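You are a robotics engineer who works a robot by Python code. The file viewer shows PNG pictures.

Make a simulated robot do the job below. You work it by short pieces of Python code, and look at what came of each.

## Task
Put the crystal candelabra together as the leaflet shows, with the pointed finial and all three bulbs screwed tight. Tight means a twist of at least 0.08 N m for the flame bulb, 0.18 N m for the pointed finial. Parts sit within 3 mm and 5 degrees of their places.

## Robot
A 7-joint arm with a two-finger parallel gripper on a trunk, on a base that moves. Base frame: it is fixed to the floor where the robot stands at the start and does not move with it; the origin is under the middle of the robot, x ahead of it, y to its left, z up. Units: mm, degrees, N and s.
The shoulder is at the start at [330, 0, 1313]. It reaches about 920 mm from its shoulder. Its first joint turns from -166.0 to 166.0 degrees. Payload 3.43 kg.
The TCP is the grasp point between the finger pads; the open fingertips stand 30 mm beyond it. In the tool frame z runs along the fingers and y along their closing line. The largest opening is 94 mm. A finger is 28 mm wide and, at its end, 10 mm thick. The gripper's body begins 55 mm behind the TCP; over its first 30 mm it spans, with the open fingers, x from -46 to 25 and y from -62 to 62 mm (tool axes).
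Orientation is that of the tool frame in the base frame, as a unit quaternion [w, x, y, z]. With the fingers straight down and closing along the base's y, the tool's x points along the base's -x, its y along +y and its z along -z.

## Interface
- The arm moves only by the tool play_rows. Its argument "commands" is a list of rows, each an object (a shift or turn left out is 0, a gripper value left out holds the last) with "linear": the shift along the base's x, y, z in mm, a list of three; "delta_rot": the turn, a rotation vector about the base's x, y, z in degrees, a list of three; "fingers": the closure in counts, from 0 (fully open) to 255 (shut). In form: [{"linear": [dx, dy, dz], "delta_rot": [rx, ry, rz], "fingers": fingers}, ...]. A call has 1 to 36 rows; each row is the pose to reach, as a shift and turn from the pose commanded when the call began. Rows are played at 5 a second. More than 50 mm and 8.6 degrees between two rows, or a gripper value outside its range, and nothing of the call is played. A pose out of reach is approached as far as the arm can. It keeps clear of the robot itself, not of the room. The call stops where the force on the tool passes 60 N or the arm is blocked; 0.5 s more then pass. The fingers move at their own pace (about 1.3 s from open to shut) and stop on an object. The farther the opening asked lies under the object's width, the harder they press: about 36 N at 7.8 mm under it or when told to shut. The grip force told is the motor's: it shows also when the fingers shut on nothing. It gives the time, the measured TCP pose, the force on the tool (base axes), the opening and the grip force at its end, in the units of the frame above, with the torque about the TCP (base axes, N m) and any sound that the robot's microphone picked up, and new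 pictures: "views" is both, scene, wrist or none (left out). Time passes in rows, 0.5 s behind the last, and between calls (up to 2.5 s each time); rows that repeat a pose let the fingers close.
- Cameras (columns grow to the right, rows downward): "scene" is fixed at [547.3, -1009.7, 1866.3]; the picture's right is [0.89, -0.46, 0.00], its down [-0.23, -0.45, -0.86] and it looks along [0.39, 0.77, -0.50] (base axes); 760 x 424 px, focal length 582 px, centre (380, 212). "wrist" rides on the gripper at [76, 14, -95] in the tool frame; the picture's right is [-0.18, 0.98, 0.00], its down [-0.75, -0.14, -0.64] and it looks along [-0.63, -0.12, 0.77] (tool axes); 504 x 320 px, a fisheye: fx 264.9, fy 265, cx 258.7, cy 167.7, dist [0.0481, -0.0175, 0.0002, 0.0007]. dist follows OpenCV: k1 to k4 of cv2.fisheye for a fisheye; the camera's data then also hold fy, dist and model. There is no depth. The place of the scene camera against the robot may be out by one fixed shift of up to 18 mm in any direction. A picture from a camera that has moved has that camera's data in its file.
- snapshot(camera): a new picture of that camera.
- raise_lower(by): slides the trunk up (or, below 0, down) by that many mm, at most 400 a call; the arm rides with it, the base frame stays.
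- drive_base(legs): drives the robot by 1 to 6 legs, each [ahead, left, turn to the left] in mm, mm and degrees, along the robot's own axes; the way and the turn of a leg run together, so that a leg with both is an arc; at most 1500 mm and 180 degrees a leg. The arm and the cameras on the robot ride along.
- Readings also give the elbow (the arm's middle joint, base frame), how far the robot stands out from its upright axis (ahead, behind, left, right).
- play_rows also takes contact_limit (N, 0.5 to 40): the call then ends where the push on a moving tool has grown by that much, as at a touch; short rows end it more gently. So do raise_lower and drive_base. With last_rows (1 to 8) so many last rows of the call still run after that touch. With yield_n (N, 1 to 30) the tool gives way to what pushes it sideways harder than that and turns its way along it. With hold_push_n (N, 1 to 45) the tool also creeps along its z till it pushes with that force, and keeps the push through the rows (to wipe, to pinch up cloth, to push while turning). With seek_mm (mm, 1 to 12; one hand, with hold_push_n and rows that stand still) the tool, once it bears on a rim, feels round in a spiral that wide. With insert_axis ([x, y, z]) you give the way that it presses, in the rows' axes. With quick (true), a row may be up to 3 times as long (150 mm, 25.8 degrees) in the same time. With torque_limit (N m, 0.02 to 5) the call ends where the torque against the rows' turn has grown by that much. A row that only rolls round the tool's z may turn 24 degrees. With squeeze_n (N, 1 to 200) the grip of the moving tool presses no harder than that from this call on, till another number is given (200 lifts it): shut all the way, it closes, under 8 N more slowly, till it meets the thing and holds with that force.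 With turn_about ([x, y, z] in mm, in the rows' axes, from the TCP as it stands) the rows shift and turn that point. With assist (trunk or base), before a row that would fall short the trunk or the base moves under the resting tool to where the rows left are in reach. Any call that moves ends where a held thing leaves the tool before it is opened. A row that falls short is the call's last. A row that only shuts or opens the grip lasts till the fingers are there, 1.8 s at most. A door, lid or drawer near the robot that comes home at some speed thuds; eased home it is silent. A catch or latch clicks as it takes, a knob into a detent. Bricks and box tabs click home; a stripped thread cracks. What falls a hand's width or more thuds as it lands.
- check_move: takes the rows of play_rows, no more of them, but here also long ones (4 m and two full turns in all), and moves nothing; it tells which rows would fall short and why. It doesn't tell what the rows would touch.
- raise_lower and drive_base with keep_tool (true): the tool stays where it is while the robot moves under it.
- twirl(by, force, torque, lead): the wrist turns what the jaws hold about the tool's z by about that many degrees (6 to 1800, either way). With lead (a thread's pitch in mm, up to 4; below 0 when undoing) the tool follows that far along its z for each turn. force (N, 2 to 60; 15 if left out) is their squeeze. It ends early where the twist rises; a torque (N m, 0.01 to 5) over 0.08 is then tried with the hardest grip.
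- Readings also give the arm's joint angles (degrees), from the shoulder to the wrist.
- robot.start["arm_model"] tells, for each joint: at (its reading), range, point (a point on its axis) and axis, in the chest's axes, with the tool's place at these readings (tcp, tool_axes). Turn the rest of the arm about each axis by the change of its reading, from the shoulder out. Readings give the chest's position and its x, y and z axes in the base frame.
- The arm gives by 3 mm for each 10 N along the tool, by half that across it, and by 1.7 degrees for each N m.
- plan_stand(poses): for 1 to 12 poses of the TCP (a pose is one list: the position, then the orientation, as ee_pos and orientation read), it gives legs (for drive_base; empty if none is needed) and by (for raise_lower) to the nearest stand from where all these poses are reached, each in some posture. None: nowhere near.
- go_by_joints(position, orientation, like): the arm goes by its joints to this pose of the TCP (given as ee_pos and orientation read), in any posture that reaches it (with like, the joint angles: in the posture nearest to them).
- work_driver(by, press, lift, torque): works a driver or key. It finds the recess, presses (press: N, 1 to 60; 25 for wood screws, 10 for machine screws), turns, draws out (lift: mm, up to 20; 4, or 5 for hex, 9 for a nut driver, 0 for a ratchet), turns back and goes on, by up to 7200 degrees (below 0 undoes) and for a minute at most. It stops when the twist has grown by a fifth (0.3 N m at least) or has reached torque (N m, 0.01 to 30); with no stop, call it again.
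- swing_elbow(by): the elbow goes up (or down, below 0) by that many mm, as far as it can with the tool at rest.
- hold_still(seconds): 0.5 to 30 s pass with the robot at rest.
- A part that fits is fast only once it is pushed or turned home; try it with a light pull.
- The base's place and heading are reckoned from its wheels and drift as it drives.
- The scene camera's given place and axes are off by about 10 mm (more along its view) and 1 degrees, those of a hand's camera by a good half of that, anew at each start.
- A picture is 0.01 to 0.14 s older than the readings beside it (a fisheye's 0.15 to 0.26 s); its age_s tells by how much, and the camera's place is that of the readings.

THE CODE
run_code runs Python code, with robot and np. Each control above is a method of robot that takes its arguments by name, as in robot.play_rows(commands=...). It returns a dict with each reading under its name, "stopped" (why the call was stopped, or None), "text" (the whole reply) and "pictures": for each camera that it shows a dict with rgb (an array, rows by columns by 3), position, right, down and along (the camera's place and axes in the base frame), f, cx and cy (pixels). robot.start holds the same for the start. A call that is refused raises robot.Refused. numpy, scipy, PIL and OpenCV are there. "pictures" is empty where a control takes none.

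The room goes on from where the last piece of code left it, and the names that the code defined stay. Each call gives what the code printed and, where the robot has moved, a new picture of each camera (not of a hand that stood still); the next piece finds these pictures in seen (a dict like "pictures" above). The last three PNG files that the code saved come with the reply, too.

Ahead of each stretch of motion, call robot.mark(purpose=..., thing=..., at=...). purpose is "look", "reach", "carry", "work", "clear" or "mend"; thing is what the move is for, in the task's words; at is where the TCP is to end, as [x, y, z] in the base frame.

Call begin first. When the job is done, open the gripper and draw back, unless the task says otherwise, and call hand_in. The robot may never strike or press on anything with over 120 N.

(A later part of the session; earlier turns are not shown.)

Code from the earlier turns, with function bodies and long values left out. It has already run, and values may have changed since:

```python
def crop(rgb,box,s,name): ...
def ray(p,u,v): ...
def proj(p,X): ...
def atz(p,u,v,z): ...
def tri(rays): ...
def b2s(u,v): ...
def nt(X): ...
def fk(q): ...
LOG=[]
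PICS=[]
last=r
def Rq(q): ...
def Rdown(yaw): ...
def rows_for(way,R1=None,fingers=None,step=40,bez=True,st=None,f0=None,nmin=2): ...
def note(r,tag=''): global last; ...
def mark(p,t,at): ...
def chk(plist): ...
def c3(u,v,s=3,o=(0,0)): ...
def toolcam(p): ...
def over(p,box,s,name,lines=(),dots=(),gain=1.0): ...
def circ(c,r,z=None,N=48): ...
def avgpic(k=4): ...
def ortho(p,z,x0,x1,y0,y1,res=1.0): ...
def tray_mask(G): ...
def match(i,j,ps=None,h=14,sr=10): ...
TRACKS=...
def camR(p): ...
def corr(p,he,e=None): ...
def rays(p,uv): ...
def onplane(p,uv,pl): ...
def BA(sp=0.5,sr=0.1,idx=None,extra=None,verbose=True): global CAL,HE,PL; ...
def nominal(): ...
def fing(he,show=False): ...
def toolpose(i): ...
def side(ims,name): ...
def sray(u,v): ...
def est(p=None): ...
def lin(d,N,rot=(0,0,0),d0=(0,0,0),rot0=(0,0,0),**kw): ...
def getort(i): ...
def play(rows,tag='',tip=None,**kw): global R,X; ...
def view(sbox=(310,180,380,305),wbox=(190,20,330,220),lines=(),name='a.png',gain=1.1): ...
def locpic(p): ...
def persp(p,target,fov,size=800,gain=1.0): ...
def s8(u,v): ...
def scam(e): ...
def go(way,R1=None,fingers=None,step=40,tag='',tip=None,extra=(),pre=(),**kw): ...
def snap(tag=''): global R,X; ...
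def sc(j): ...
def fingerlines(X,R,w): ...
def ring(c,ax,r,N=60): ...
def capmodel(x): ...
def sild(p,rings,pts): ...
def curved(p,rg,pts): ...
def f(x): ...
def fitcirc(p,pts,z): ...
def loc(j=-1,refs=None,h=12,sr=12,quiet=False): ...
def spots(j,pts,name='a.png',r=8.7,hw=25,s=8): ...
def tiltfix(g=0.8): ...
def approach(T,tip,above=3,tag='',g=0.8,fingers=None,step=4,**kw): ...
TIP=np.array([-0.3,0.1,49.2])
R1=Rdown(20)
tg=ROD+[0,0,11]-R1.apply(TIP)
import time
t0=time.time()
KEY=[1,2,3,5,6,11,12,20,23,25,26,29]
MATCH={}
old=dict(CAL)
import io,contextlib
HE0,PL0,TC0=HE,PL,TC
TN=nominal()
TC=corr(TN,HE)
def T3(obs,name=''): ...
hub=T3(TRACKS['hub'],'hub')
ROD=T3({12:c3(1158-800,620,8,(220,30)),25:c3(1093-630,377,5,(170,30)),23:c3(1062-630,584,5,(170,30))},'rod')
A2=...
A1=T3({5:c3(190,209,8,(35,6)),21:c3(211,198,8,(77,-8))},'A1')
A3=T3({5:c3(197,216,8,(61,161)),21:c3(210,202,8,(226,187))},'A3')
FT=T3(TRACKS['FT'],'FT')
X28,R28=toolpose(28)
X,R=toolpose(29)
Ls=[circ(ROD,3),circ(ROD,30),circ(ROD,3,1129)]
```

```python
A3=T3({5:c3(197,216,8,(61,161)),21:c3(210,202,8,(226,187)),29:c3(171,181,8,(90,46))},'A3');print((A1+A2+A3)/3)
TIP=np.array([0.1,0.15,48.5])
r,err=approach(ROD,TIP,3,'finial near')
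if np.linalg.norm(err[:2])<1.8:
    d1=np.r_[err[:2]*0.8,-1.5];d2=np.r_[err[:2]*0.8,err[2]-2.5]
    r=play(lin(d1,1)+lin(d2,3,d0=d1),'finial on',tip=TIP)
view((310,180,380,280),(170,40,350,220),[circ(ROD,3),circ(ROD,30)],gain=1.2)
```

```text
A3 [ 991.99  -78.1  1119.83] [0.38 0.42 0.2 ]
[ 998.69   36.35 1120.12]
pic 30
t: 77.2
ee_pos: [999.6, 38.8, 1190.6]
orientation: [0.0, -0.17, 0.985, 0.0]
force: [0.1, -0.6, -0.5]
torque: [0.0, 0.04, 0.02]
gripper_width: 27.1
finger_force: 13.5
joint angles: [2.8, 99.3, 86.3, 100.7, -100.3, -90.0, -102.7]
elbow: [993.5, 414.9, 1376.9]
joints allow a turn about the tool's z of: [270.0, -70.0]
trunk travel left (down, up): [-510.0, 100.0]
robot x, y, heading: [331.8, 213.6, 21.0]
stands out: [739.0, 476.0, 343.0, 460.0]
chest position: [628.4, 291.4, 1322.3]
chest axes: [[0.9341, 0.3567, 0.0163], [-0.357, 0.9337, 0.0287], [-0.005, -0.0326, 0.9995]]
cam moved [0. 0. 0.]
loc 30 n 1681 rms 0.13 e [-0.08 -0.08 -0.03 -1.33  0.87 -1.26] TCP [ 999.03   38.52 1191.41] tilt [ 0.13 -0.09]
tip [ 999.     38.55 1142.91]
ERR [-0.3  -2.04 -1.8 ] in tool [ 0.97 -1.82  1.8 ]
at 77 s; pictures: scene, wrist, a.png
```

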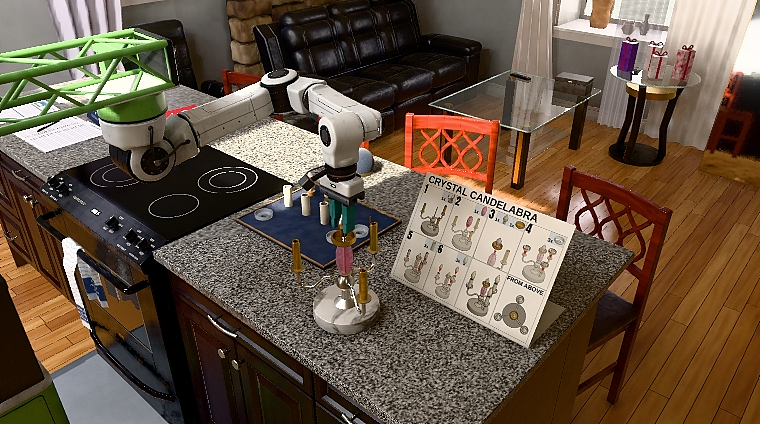

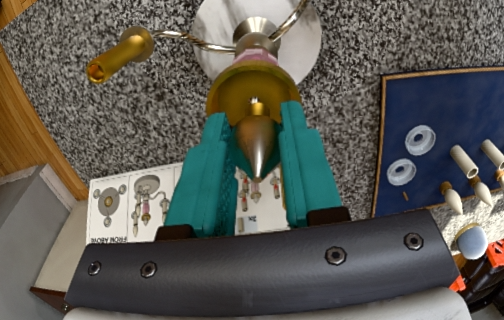

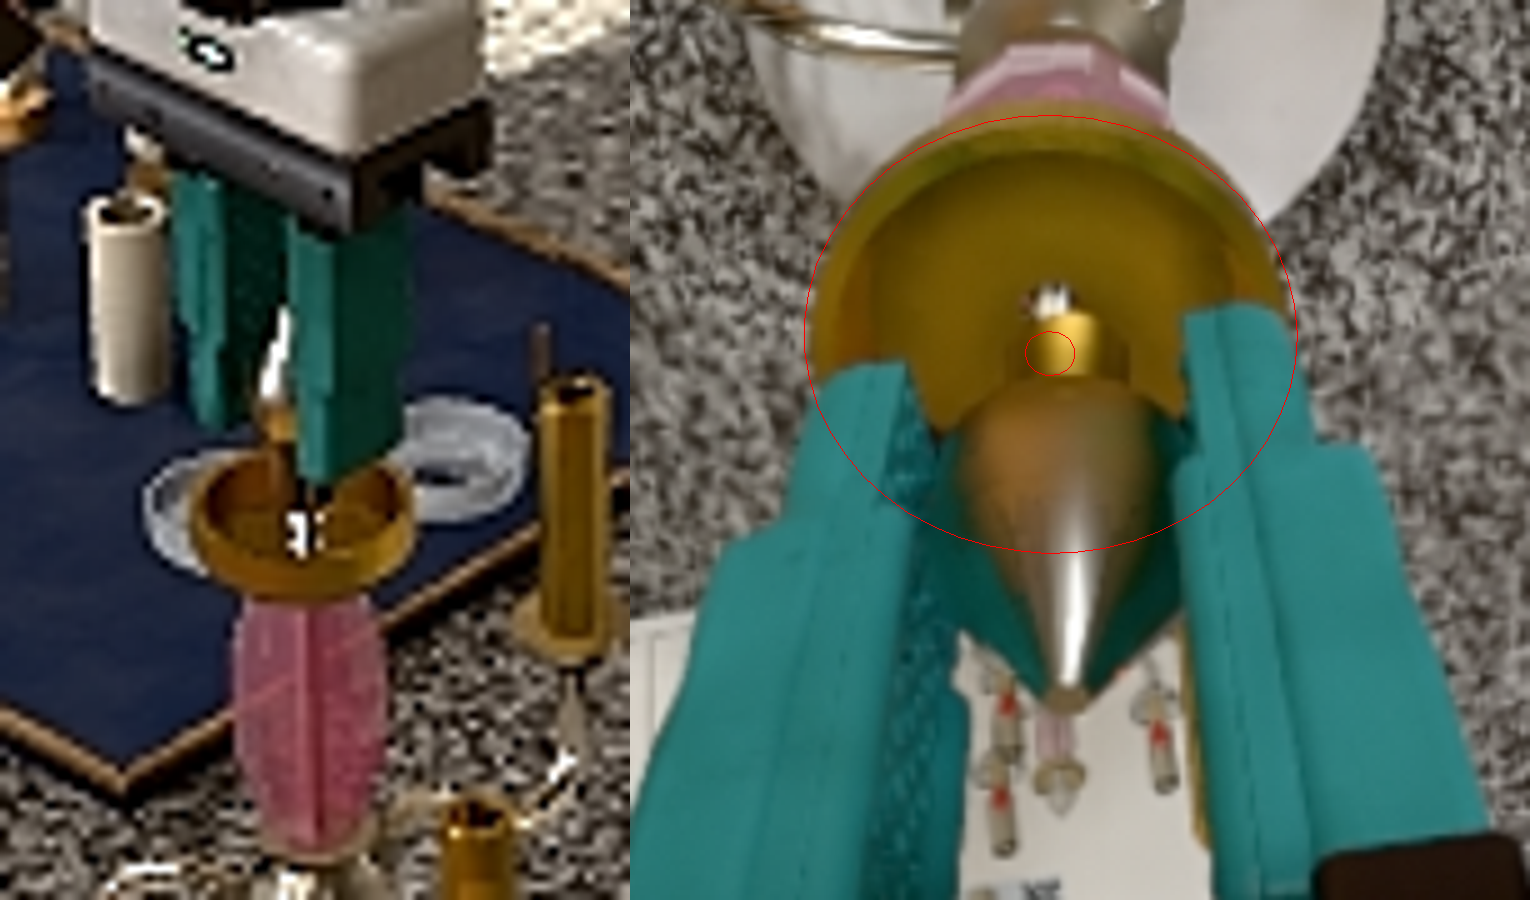

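```python
d1=np.r_[err[:2]*0.8,-0.5];d2=np.r_[err[:2]*0.8,err[2]-2.5]
r=play(lin(d1,2)+lin(d2,3,d0=d1),'finial on',tip=TIP)
view((310,180,380,280),(170,40,350,220),[circ(ROD,3),circ(ROD,30)],gain=1.2)
```

```text
pic 31
t: 78.4
ee_pos: [999.1, 37.3, 1186.2]
orientation: [0.0, -0.17, 0.985, 0.0]
force: [0.0, 0.6, -0.7]
torque: [0.0, 0.01, -0.02]
gripper_width: 27.1
finger_force: 13.6
joint angles: [3.1, 98.8, 86.7, 100.8, -99.8, -89.7, -103.0]
elbow: [992.6, 410.4, 1375.2]
joints allow a turn about the tool's z of: [270.0, -70.0]
trunk travel left (down, up): [-510.0, 100.0]
robot x, y, heading: [331.8, 213.6, 21.0]
stands out: [739.0, 476.0, 343.0, 461.0]
chest position: [628.4, 291.4, 1322.3]
chest axes: [[0.9341, 0.3567, 0.0163], [-0.357, 0.9337, 0.0287], [-0.005, -0.0326, 0.9995]]
cam moved [0. 0. 0.]
loc 31 n 1687 rms 0.13 e [-0.09 -0.16 -0.11 -1.46 -0.02 -0.27] TCP [ 998.41   36.96 1188.  ] tilt [ 0.14 -0.14]
tip [ 998.38   36.95 1139.5 ]
at 78 s; pictures: scene, wrist, a.png
```

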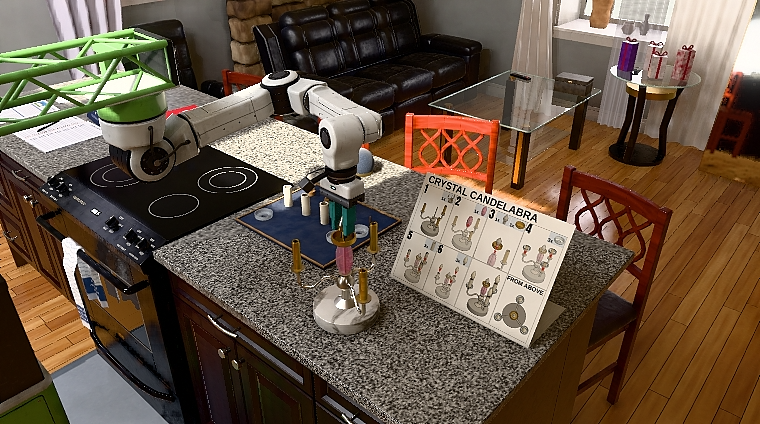

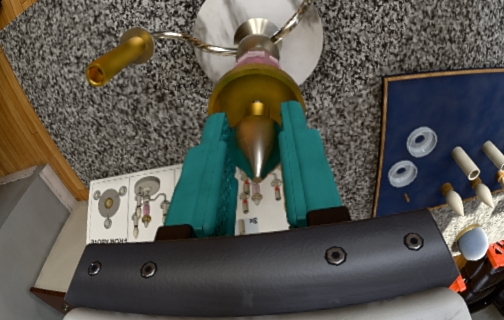

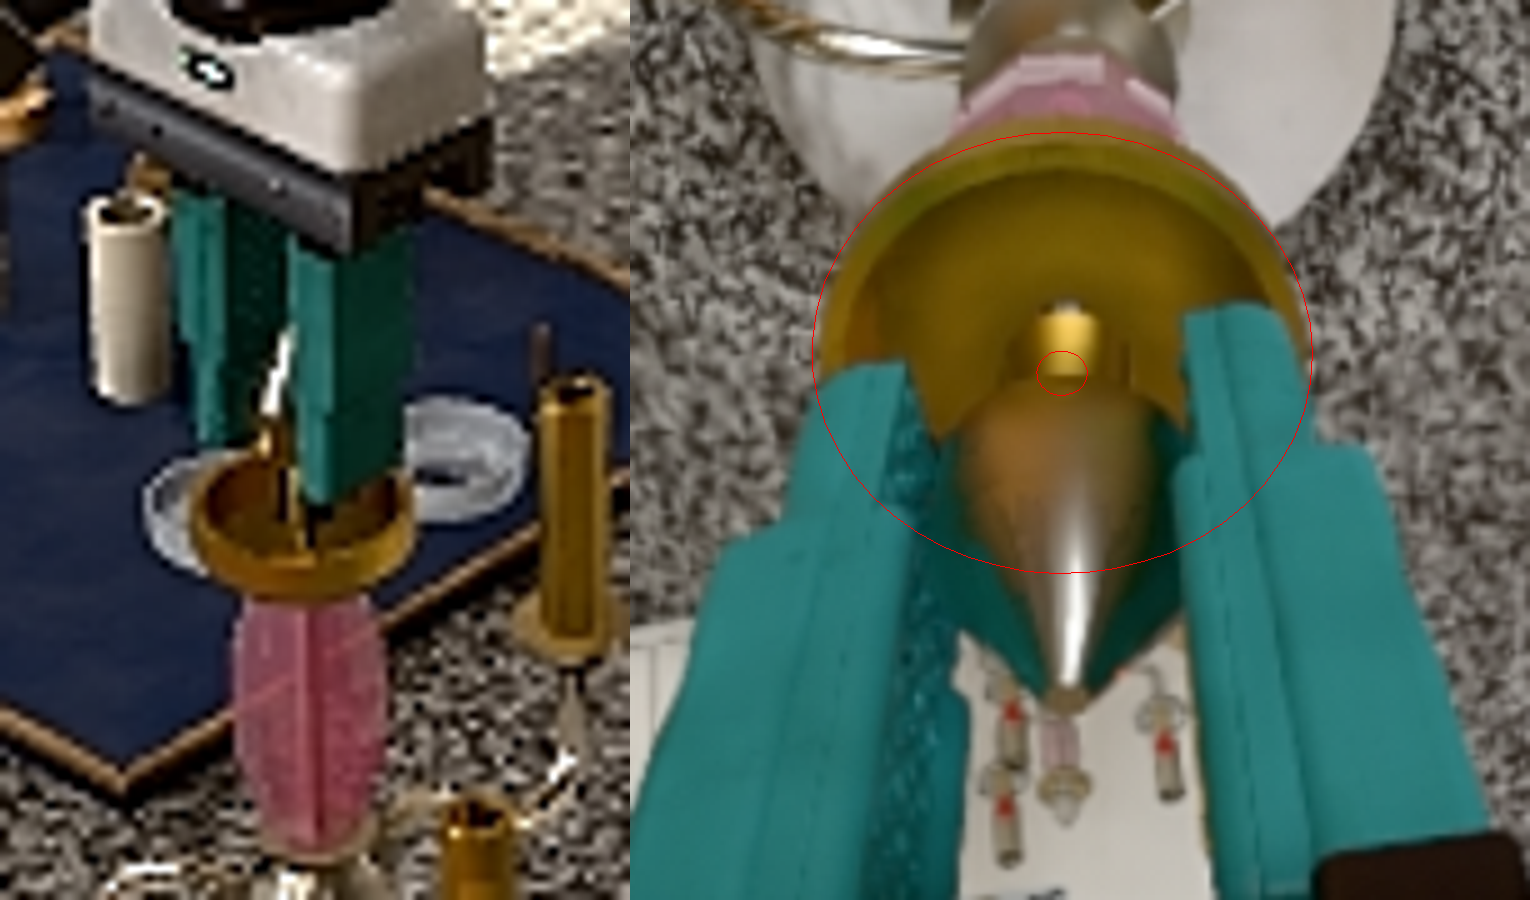

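```python
VERB=False
def note(r,tag=''):
    global last
    last=r;LOG.append(r)
    if 'wrist' in r.get('pictures',{}):
        PICS.append(dict(r['pictures']['wrist'],ee=np.array(r['ee_pos']),q=r['orientation'],tag=tag,w=r['gripper_width'],scene=r['pictures'].get('scene')))
    skip=('orientation','elbow','trunk','robot x','stands','chest')
    print('--',tag,'|',' | '.join(l for l in r['text'].split('\n') if not l.startswith(skip)))
    return r
def avgpic(k=2):
    p=PICS[-1]
    w=[robot.snapshot(camera='wrist')['pictures']['wrist'] for i in range(k)]
    p['rgb']=np.mean([x['rgb'].astype(np.float32) for x in w],0)
    for key in ('position','right','down','along'): p[key]=np.mean([x[key] for x in w],0)
    s=[robot.snapshot(camera='scene')['pictures']['scene'] for i in range(k)]
    p['scene']=dict(s[-1],rgb=np.mean([x['rgb'].astype(np.float32) for x in s],0))
for k in range(4):
    r=play(lin((0.2,-0.3,-2.5) if k==0 else (0,0,-2.5),2),'finial down',tip=TIP)
    if r['force'][2]>1.0 or np.linalg.norm(r['force'][:2])>4: break
view((310,180,380,280),(170,40,350,220),[circ(ROD,3),circ(ROD,30)],gain=1.2)
```

```text
-- finial down | t: 78.9 | ee_pos: [999.9, 35.9, 1185.9] | force: [0.1, -0.7, -1.1] | torque: [-0.05, 0.06, 0.02] | gripper_width: 27.1 | finger_force: 13.5 | joint angles: [3.1, 98.7, 86.7, 100.8, -99.7, -89.6, -102.9] | joints allow a turn about the tool's z of: [270.0, -70.0]
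loc 32 n 1684 rms 0.13 e [ 0.01 -0.11 -0.   -1.72  0.42  0.98] TCP [ 998.34   37.01 1186.74] tilt [ 0.13 -0.12]
tip [ 998.31   37.01 1138.24]
-- finial down | t: 79.6 | ee_pos: [999.4, 36.3, 1181.7] | force: [-0.6, -1.6, -1.3] | torque: [-0.1, 0.07, 0.03] | gripper_width: 27.1 | finger_force: 13.3 | joint angles: [3.1, 98.4, 87.0, 100.9, -99.4, -89.4, -103.1] | joints allow a turn about the tool's z of: [270.0, -70.0]
loc 33 n 1668 rms 0.13 e [-0.1  -0.07 -0.03 -0.17  2.82  1.27] TCP [ 998.96   36.81 1183.62] tilt [-0.01 -0.23]
tip [ 998.8    36.73 1135.12]
-- finial down | t: 80.2 | ee_pos: [999.4, 36.3, 1181.7] | force: [-1.2, -0.3, 4.5] | torque: [0.0, 0.06, 0.03] | gripper_width: 27.1 | finger_force: 13.7 | joint angles: [3.2, 98.3, 87.0, 100.8, -99.3, -89.4, -103.1] | joints allow a turn about the tool's z of: [270.0, -70.0]
loc 34 n 1653 rms 0.14 e [-0.07 -0.16 -0.05 -0.97  2.22 -0.16] TCP [ 998.37   36.3  1182.28] tilt [ 0.06 -0.23]
tip [ 998.28   36.21 1133.78]
at 80 s; pictures: scene, wrist, a.png
```

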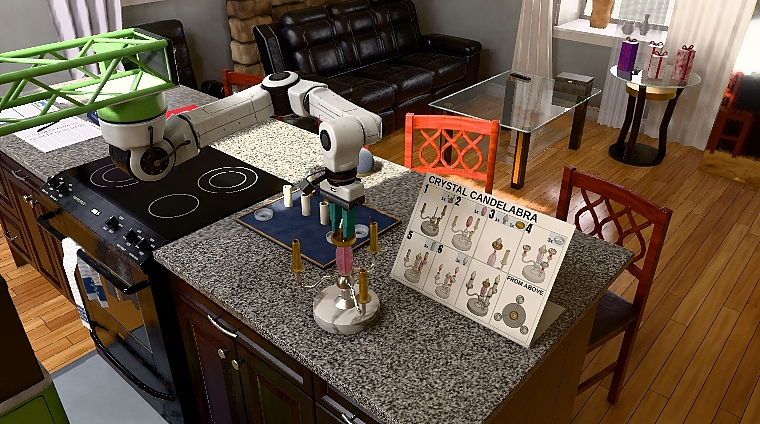

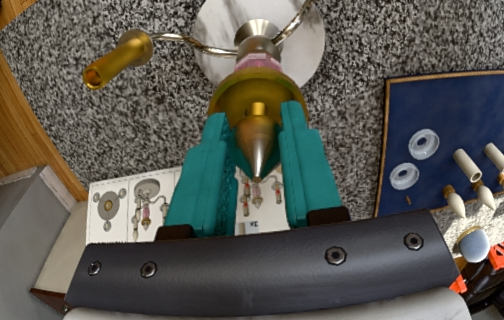

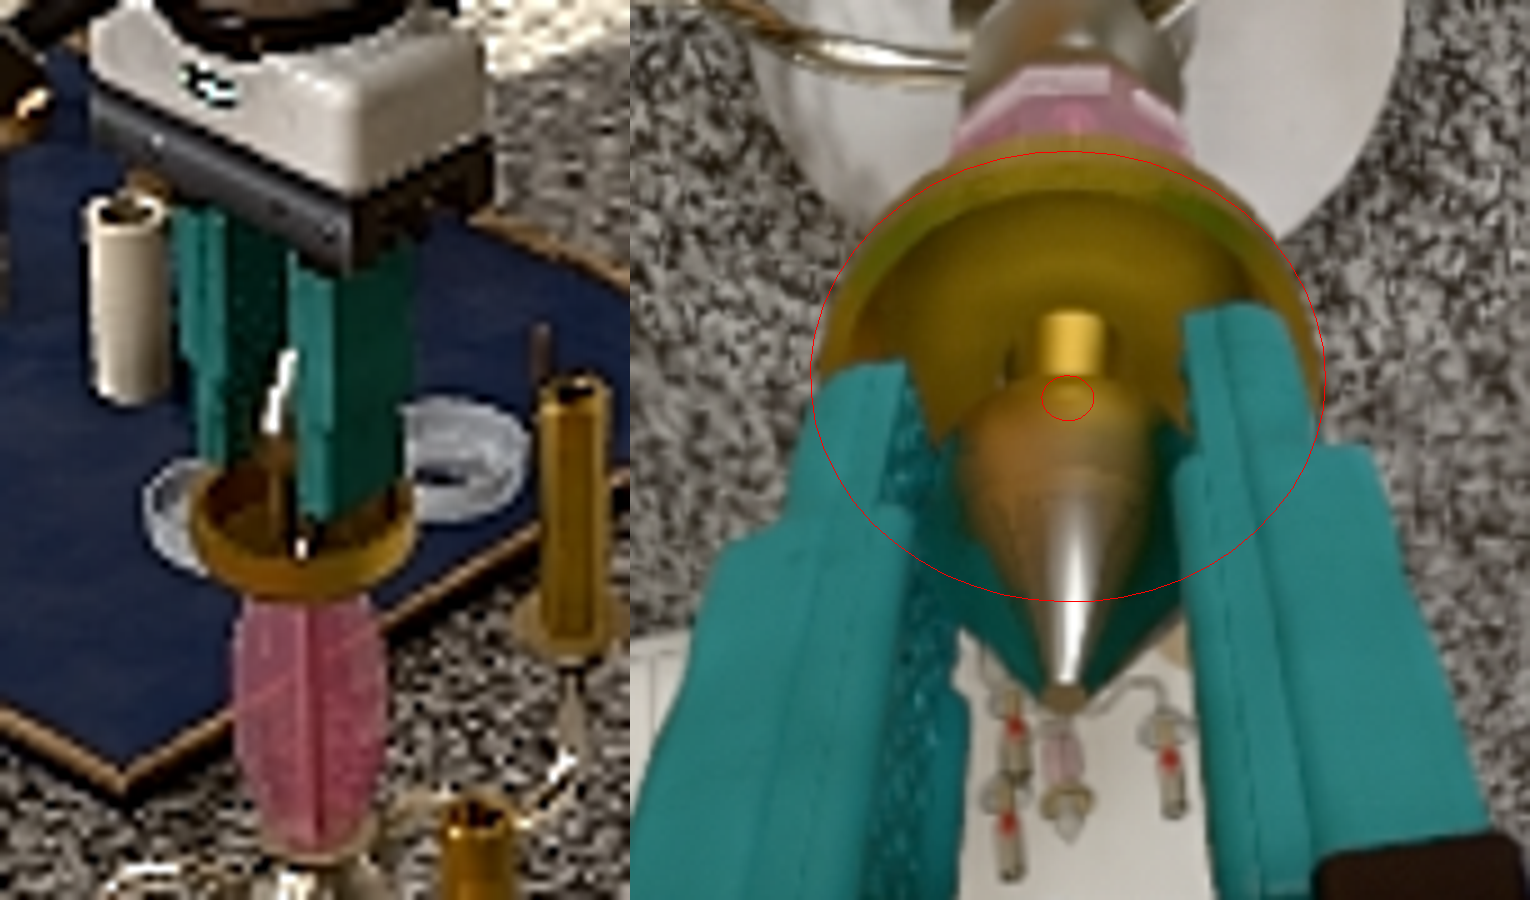

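```python
mark('work','pointed finial',ROD+[0,0,36])
def turn(deg,dz,dxy=(0,0),tag='turn',rate=20,**kw):
    N=int(np.ceil(abs(deg)/rate))
    return play(lin((dxy[0],dxy[1],-dz),N,(0,0,-deg)),tag,tip=TIP,**kw)
try:
    r=turn(120,0.4)
    if np.linalg.norm(r['force'][:2])<5 and abs(r['torque'][2])<0.1: r=turn(120,0.4)
except robot.Refused as e: print(e)
view((310,180,380,280),(170,40,350,220),[circ(ROD,3),circ(ROD,30)],gain=1.2)
```

```text
-- turn | t: 81.9 | ee_pos: [998.8, 36.9, 1180.3] | force: [0.9, -1.5, 5.9] | torque: [-0.06, 0.07, 0.04] | gripper_width: 27.1 | finger_force: 13.4 | joint angles: [3.6, 94.3, 83.2, 100.8, -95.8, -94.1, 16.0] | joints allow a turn about the tool's z of: [150.0, -190.0]
loc 35 n 660 rms 0.17 e [ 0.05  0.15  1.78 -2.63  0.87 -0.25] TCP [ 998.69   36.37 1181.02] tilt [0.09 0.16]
tip [ 998.93   36.58 1132.53]
-- turn | t: 83.5 | ee_pos: [999.5, 35.6, 1180.9] | force: [2.9, -2.8, 4.7] | torque: [-0.1, -0.05, 0.01] | gripper_width: 27.1 | finger_force: 13.1 | joint angles: [4.1, 91.9, 80.6, 100.8, -93.6, -97.0, 135.5] | joints allow a turn about the tool's z of: [30.0, -310.0]
loc 36 n 898 rms 0.17 e [ 0.23 -0.24  1.86 -0.27  0.93  0.18] TCP [ 998.27   35.65 1181.1 ] tilt [0.78 0.28]
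tip [ 998.91   35.7  1132.61]
at 83 s; pictures: scene, wrist, a.png
```

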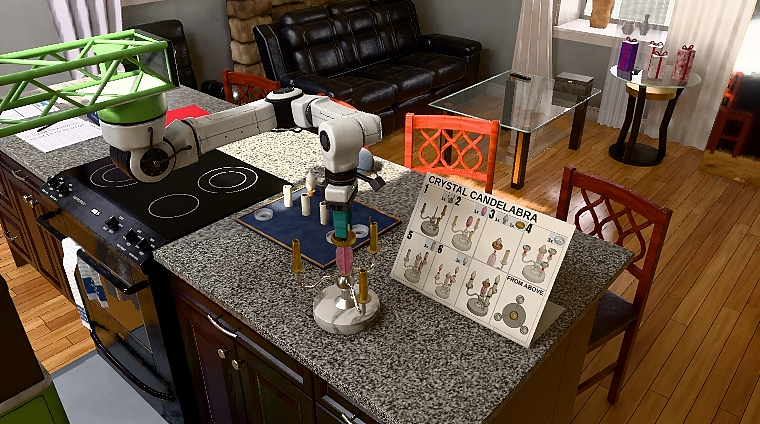

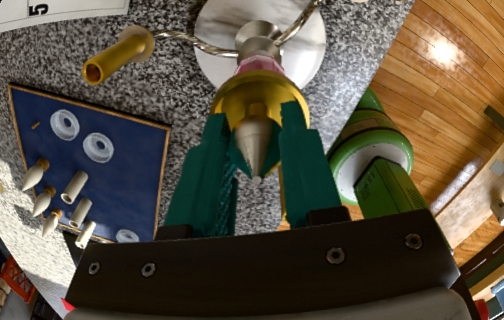

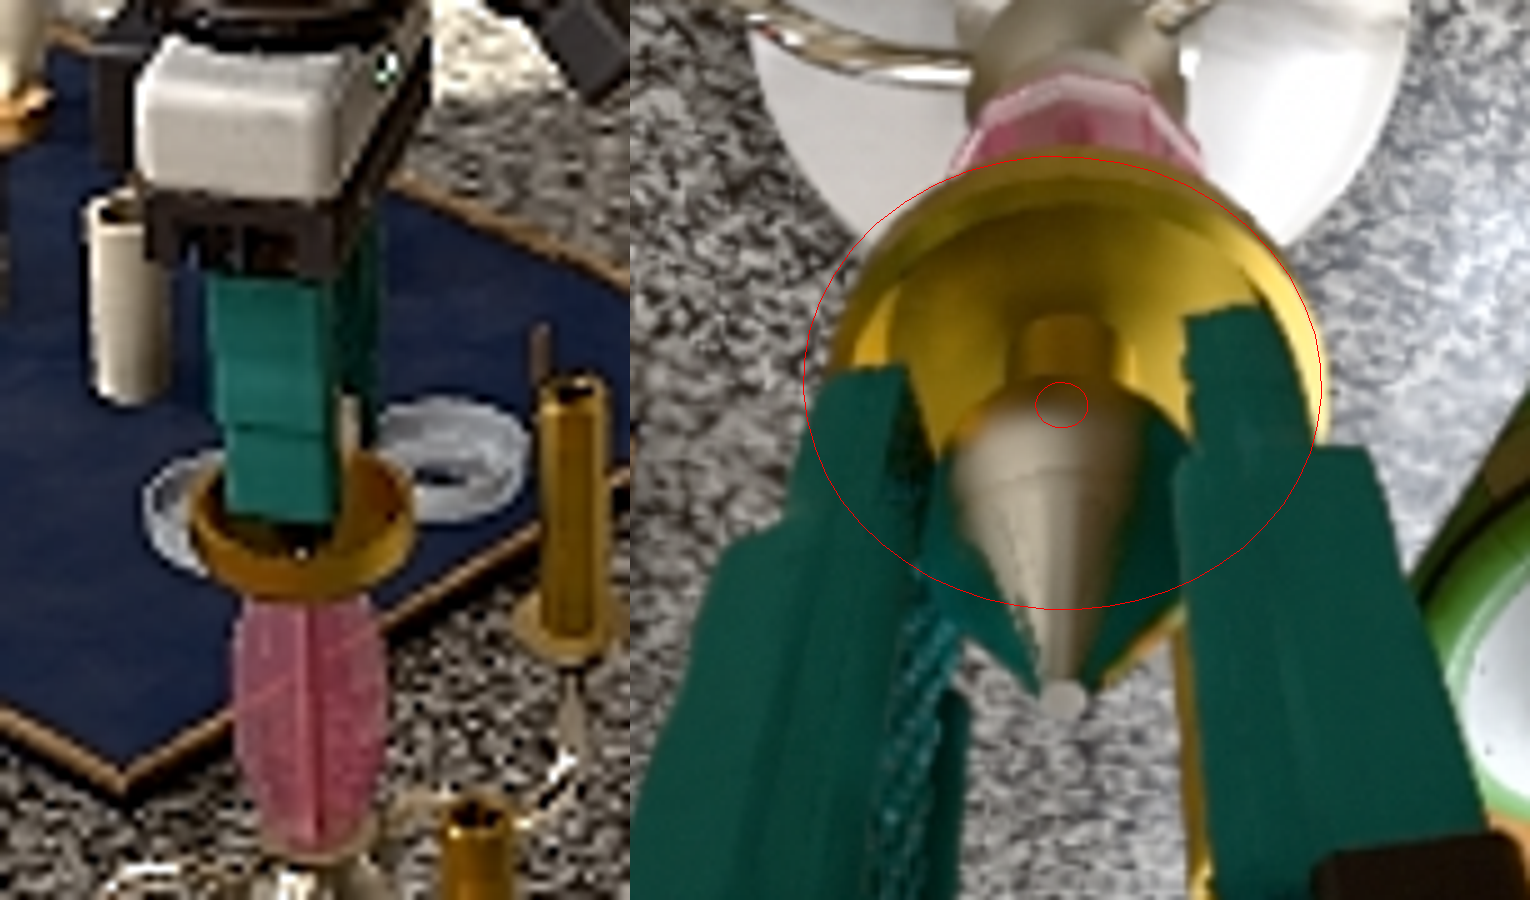

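```python
def after(r,tag,tip=None):
    global X,R
    note(r,tag)
    s=robot.snapshot(camera='wrist')
    PICS.append(dict(s['pictures']['wrist'],ee=np.array(r['ee_pos']),q=r['orientation'],tag=tag,w=r['gripper_width']));avgpic()
    X,R=loc()
    print('yaw',np.degrees(np.arctan2(*R.apply([-1,0,0])[1::-1])).round(1))
    return r
r=after(robot.twirl(by=540,force=15,torque=0.25,lead=1.0),'twirl finial')
view((310,180,380,280),(170,40,350,220),[circ(ROD,2,1192.6),circ(ROD,30)],gain=1.2)
```

```text
-- twirl finial | t: 109.4 | ee_pos: [998.1, 36.0, 1184.2] | force: [-0.5, -0.6, 0.0] | mean force: [-0.98, 0.24, 0.09] | torque: [0.01, -0.01, 0.01] | gripper_width: 42.3 | finger_force: 0.1 | joint angles: [8.8, 76.8, 64.7, 101.0, -80.6, -114.9, 136.3] | fingers rolled: 540.0 | strokes: 4
loc 37 n 925 rms 0.17 e [ 0.35 -0.12 -0.04 -1.19 -2.11  0.05] TCP [ 998.12   35.51 1183.82] tilt [0.67 0.31]
yaw 140.0
at 109 s; pictures: scene, wrist, a.png
```

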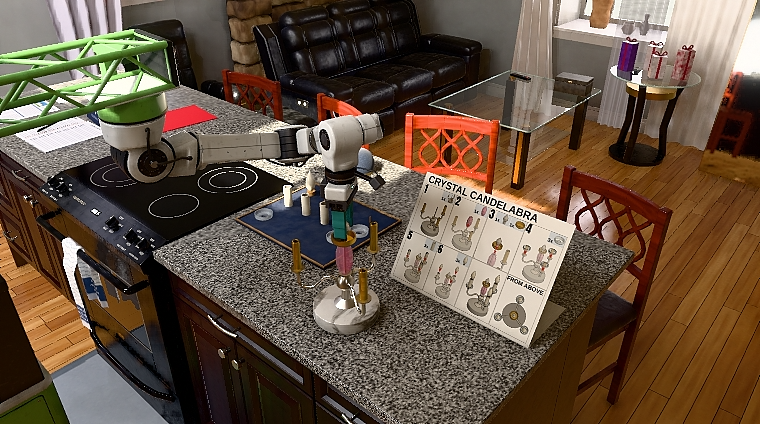

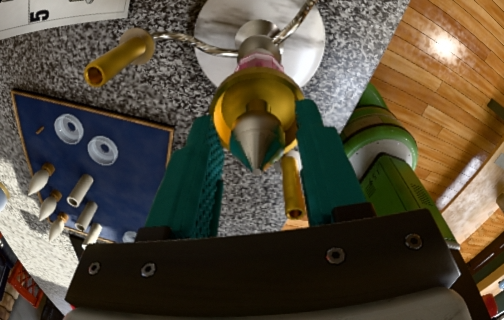

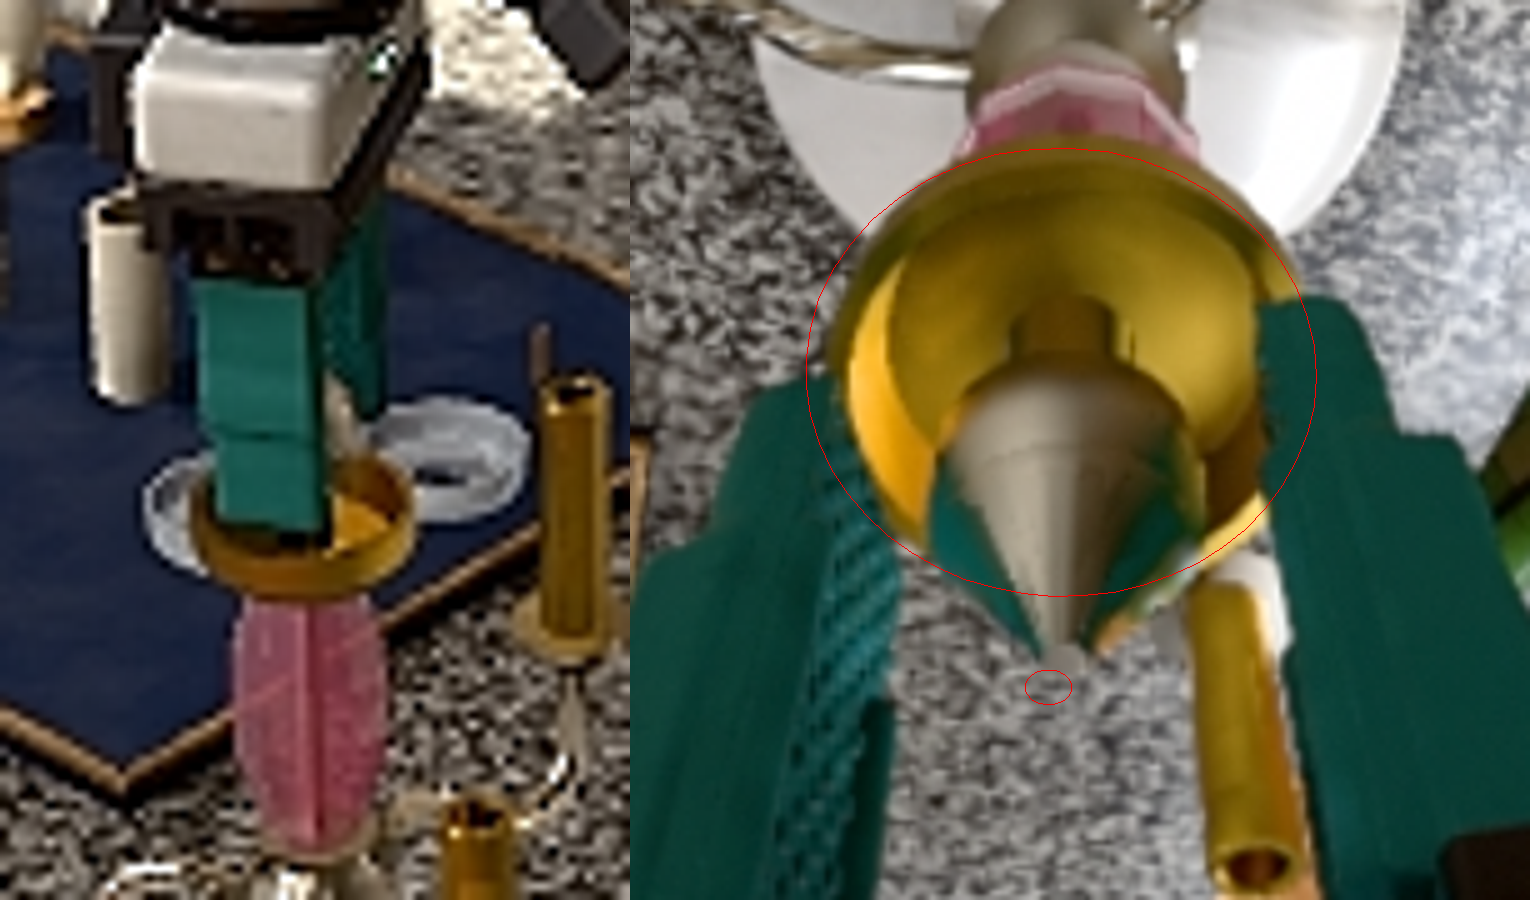

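```python
def tipz(j,uv,axis):
    o,d=ray(CAL[j],*uv);s=((axis[:2]-o[:2])@d[:2])/(d[:2]@d[:2]);return o+s*d
print(tipz(34,c3(1067-630,698,5,(170,40)),ROD),tipz(36,c3(1065-630,698,5,(170,40)),ROD),tipz(37,c3(1066-630,663,5,(170,40)),ROD))
rows=lin((0.4,0.6,-4.5),12,(0,0,270))
print(robot.check_move(commands=rows)['text'])
r=play(rows,'wind back',tip=(0,0,13.5))
view((310,180,380,280),(170,40,350,220),[circ(ROD,2,1191),circ(ROD,30)],gain=1.2)
```

```text
[ 998.65   36.79 1192.39] [ 997.73   35.7  1191.22] [ 997.55   35.61 1189.3 ]
every row is in reach
-- wind back | t: 112.3 | ee_pos: [1000.2, 36.3, 1180.1] | force: [0.8, 0.3, -0.1] | torque: [-0.03, -0.02, 0.02] | gripper_width: 42.3 | finger_force: 0.0 | joint angles: [5.6, 84.7, 74.0, 100.8, -88.0, -104.8, -134.8] | joints allow a turn about the tool's z of: [300.0, -40.0]
loc 38 n 1216 rms 0.17 e [-0.12 -0.07 -2.16 -3.12  4.17 -1.07] TCP [ 998.56   37.91 1179.74] tilt [ 0.29 -0.15]
tip [ 998.63   37.87 1166.24]
at 112 s; pictures: scene, wrist, a.png
```

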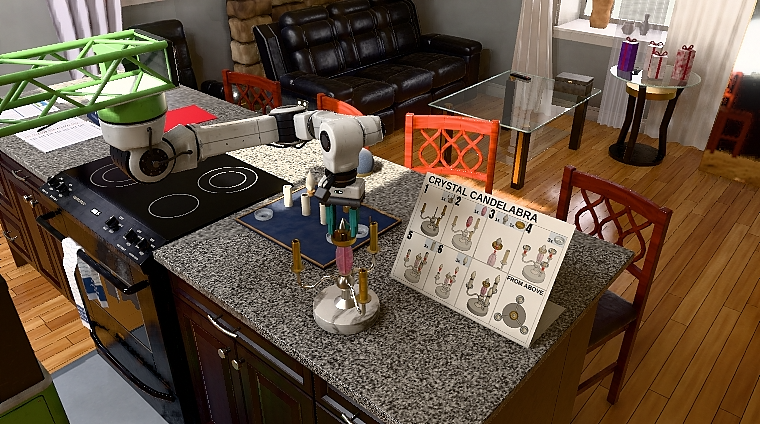

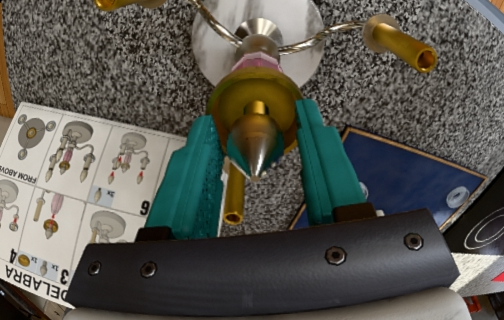

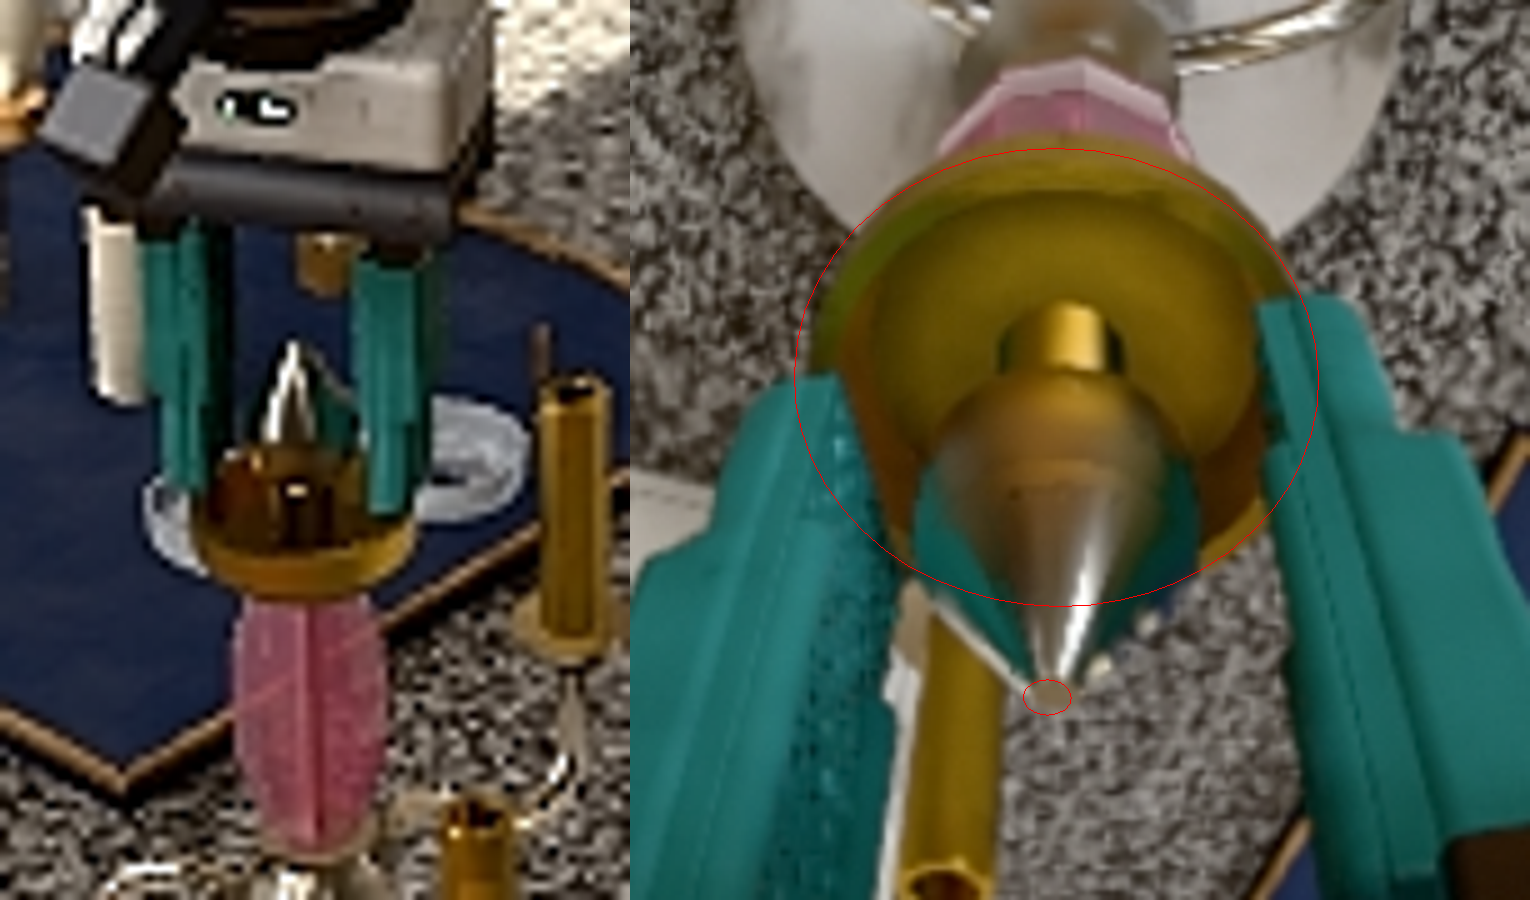

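```python
def stroke(axis,deg,pitch,fing,sq,tlim,zt=13.5,rate=18,tag='stroke',dz0=0,drift=(0,0)):
    e=(np.array(axis)-(X+R.apply([0,0,zt])))*[0.8,0.8,0]+[0,0,dz0]
    rows=lin(e,1,fingers=fing)+lin(e,1,fingers=fing)
    rows=[dict(linear=[float(x) for x in e]),dict(linear=[float(x) for x in e],fingers=fing)]
    if np.linalg.norm(e)<0.4: rows=rows[1:]
    rows+=lin(e+[drift[0],drift[1],-pitch*deg/360],int(np.ceil(deg/rate)),(0,0,-deg),d0=e,fingers=fing)
    return play(rows,tag,tip=(0,0,zt),squeeze_n=sq,torque_limit=tlim)
r=stroke(ROD,270,1.1,190,10,0.1,dz0=-0.7)
view((310,180,380,280),(170,40,350,220),[circ(ROD,2,1190),circ(ROD,30)],gain=1.2)
```

```text
-- stroke | t: 117.5 | ee_pos: [999.9, 35.8, 1178.7] | force: [3.4, 0.1, 1.2] | torque: [-0.05, 0.03, 0.02] | gripper_width: 27.2 | finger_force: 9.1 | joint angles: [6.1, 83.6, 73.1, 100.8, -86.8, -106.0, 135.5] | joints allow a turn about the tool's z of: [30.0, -300.0]
loc 39 n 906 rms 0.17 e [-0.02 -0.33  1.51 -0.13  0.71 -0.61] TCP [ 998.14   35.73 1178.36] tilt [0.76 0.2 ]
tip [ 998.32   35.78 1164.86]
at 117 s; pictures: scene, wrist, a.png
```

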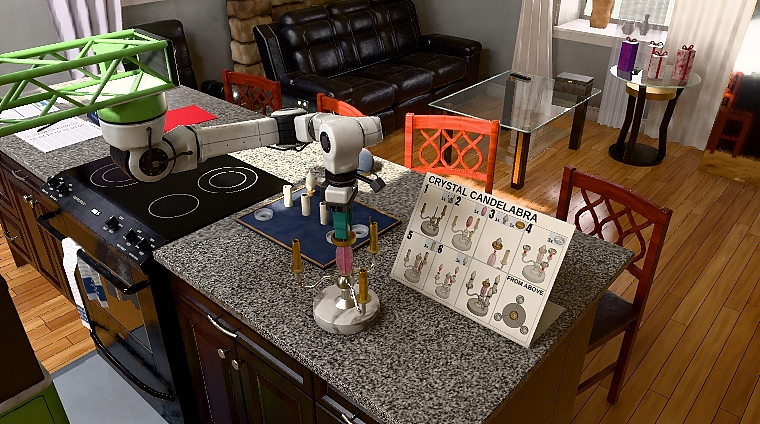

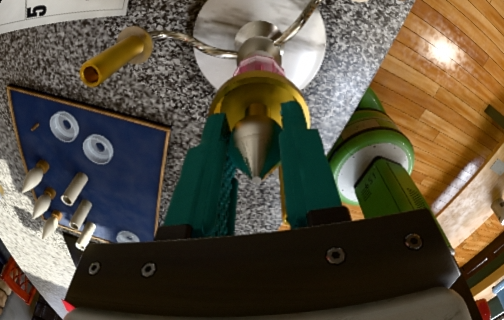

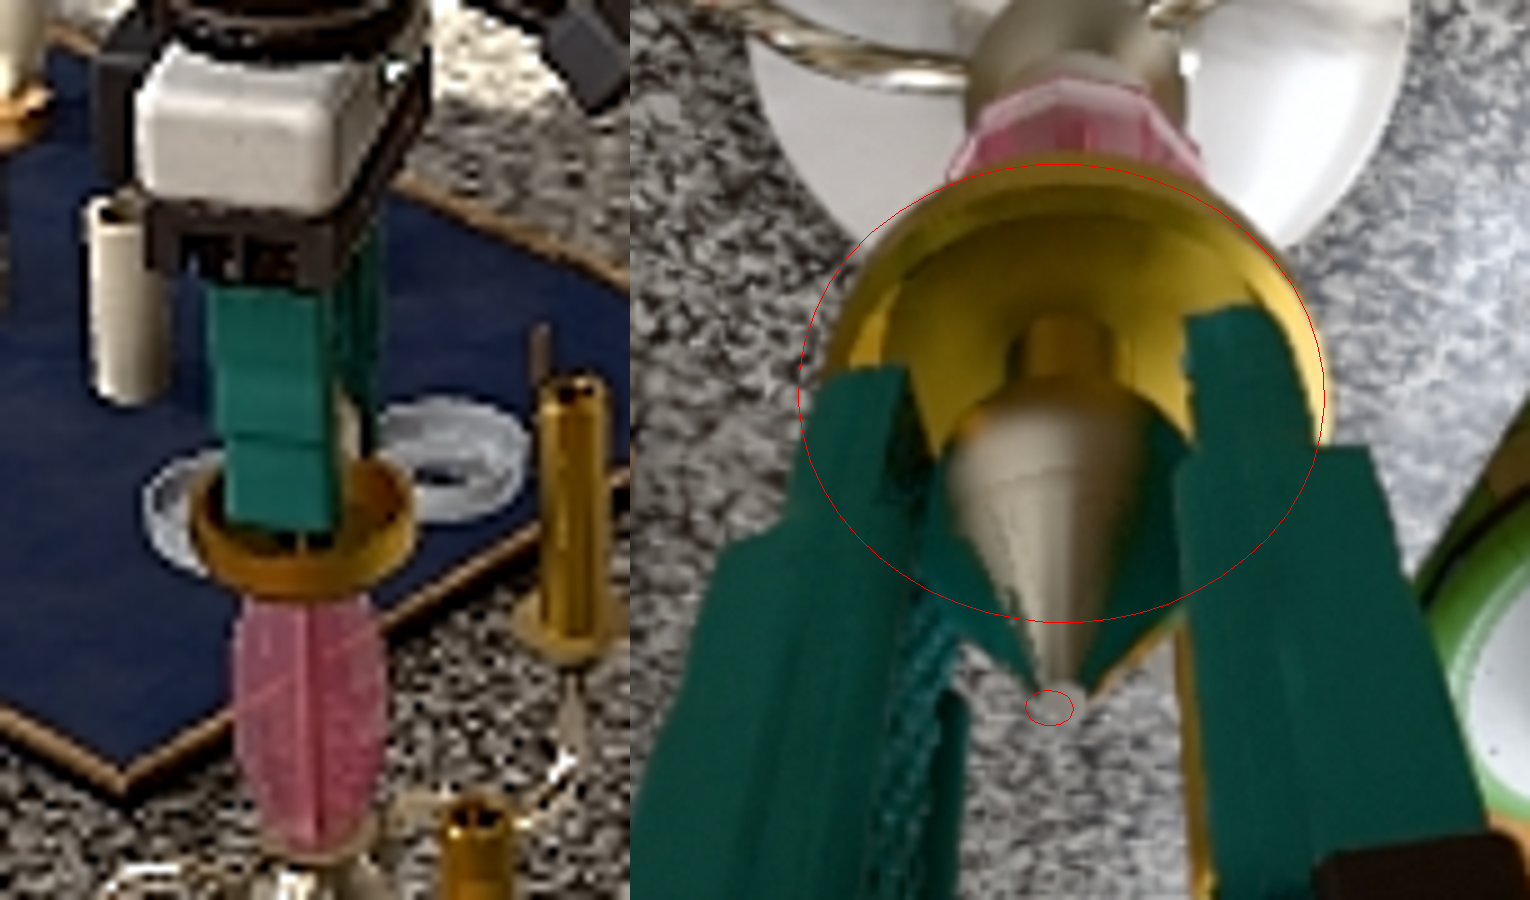

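```python
def back(deg,fing,zt=13.5,d=(0,0,0)):
    return play([dict(linear=[0,0,0],fingers=fing)]+lin(d,int(np.ceil(deg/23)),(0,0,deg),fingers=fing),'wind back',tip=(0,0,zt))
for k in range(3):
    r=back(270,155)
    r=stroke(ROD,270,1.1,190,10,0.1)
    if r['stopped'] or abs(r['torque'][2])>0.07 or np.linalg.norm(r['force'])>7: break
view((310,180,380,280),(170,40,350,220),[circ(ROD,2,1189),circ(ROD,30)],gain=1.2)
```

```text
-- wind back | t: 121.3 | ee_pos: [998.7, 36.1, 1177.7] | force: [-0.4, -0.6, 0.6] | torque: [-0.01, 0.05, 0.0] | gripper_width: 37.3 | finger_force: 0.0 | joint angles: [5.9, 82.4, 72.3, 101.1, -86.0, -106.6, -134.6] | joints allow a turn about the tool's z of: [300.0, -40.0]
loc 40 n 1159 rms 0.17 e [-0.01 -0.26  0.04 -0.4   0.67  0.75] TCP [ 998.76   37.81 1178.65] tilt [ 0.34 -0.31]
tip [ 998.84   37.74 1165.15]
-- stroke | t: 125.9 | ee_pos: [1000.5, 35.0, 1177.9] | force: [-1.3, 2.8, -0.5] | torque: [0.1, 0.02, 0.02] | gripper_width: 27.4 | finger_force: 7.1 | joint angles: [4.7, 87.4, 77.8, 101.1, -89.9, -100.4, 135.5] | joints allow a turn about the tool's z of: [30.0, -310.0]
loc 41 n 896 rms 0.16 e [ 0.27 -0.29  1.25 -1.92  1.35 -0.68] TCP [ 997.75   36.14 1177.19] tilt [0.55 0.12]
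tip [ 997.88   36.16 1163.69]
-- wind back | t: 130.1 | ee_pos: [999.3, 35.0, 1176.0] | force: [0.3, 0.8, -0.3] | torque: [-0.01, -0.01, -0.03] | gripper_width: 37.2 | finger_force: 0.0 | joint angles: [3.5, 98.2, 88.0, 101.0, -98.7, -88.6, -133.9] | joints allow a turn about the tool's z of: [300.0, -40.0]
loc 42 n 1119 rms 0.16 e [ 0.21 -0.33 -0.45 -2.55 -0.34 -0.24] TCP [ 997.07   34.49 1176.92] tilt [0.56 0.3 ]
tip [ 997.21   34.56 1163.42]
-- stroke | t: 133.6 | ee_pos: [999.2, 34.0, 1177.0] | force: [7.0, -1.7, -5.0] | torque: [-0.03, -0.07, -0.02] | gripper_width: 27.6 | finger_force: 7.9 | joint angles: [3.8, 93.5, 83.0, 101.1, -94.7, -94.2, 0.1] | joints allow a turn about the tool's z of: [170.0, -170.0] | stopped in row 11: the torque grew by the amount asked; the commanded pose is now the measured one
loc 43 n 556 rms 0.17 e [-0.02  0.1  -2.68  3.8   1.22 -0.85] TCP [ 998.51   35.25 1176.41] tilt [ 0.33 -0.07]
tip [ 998.59   35.23 1162.91]
at 134 s; pictures: scene, wrist, a.png
```

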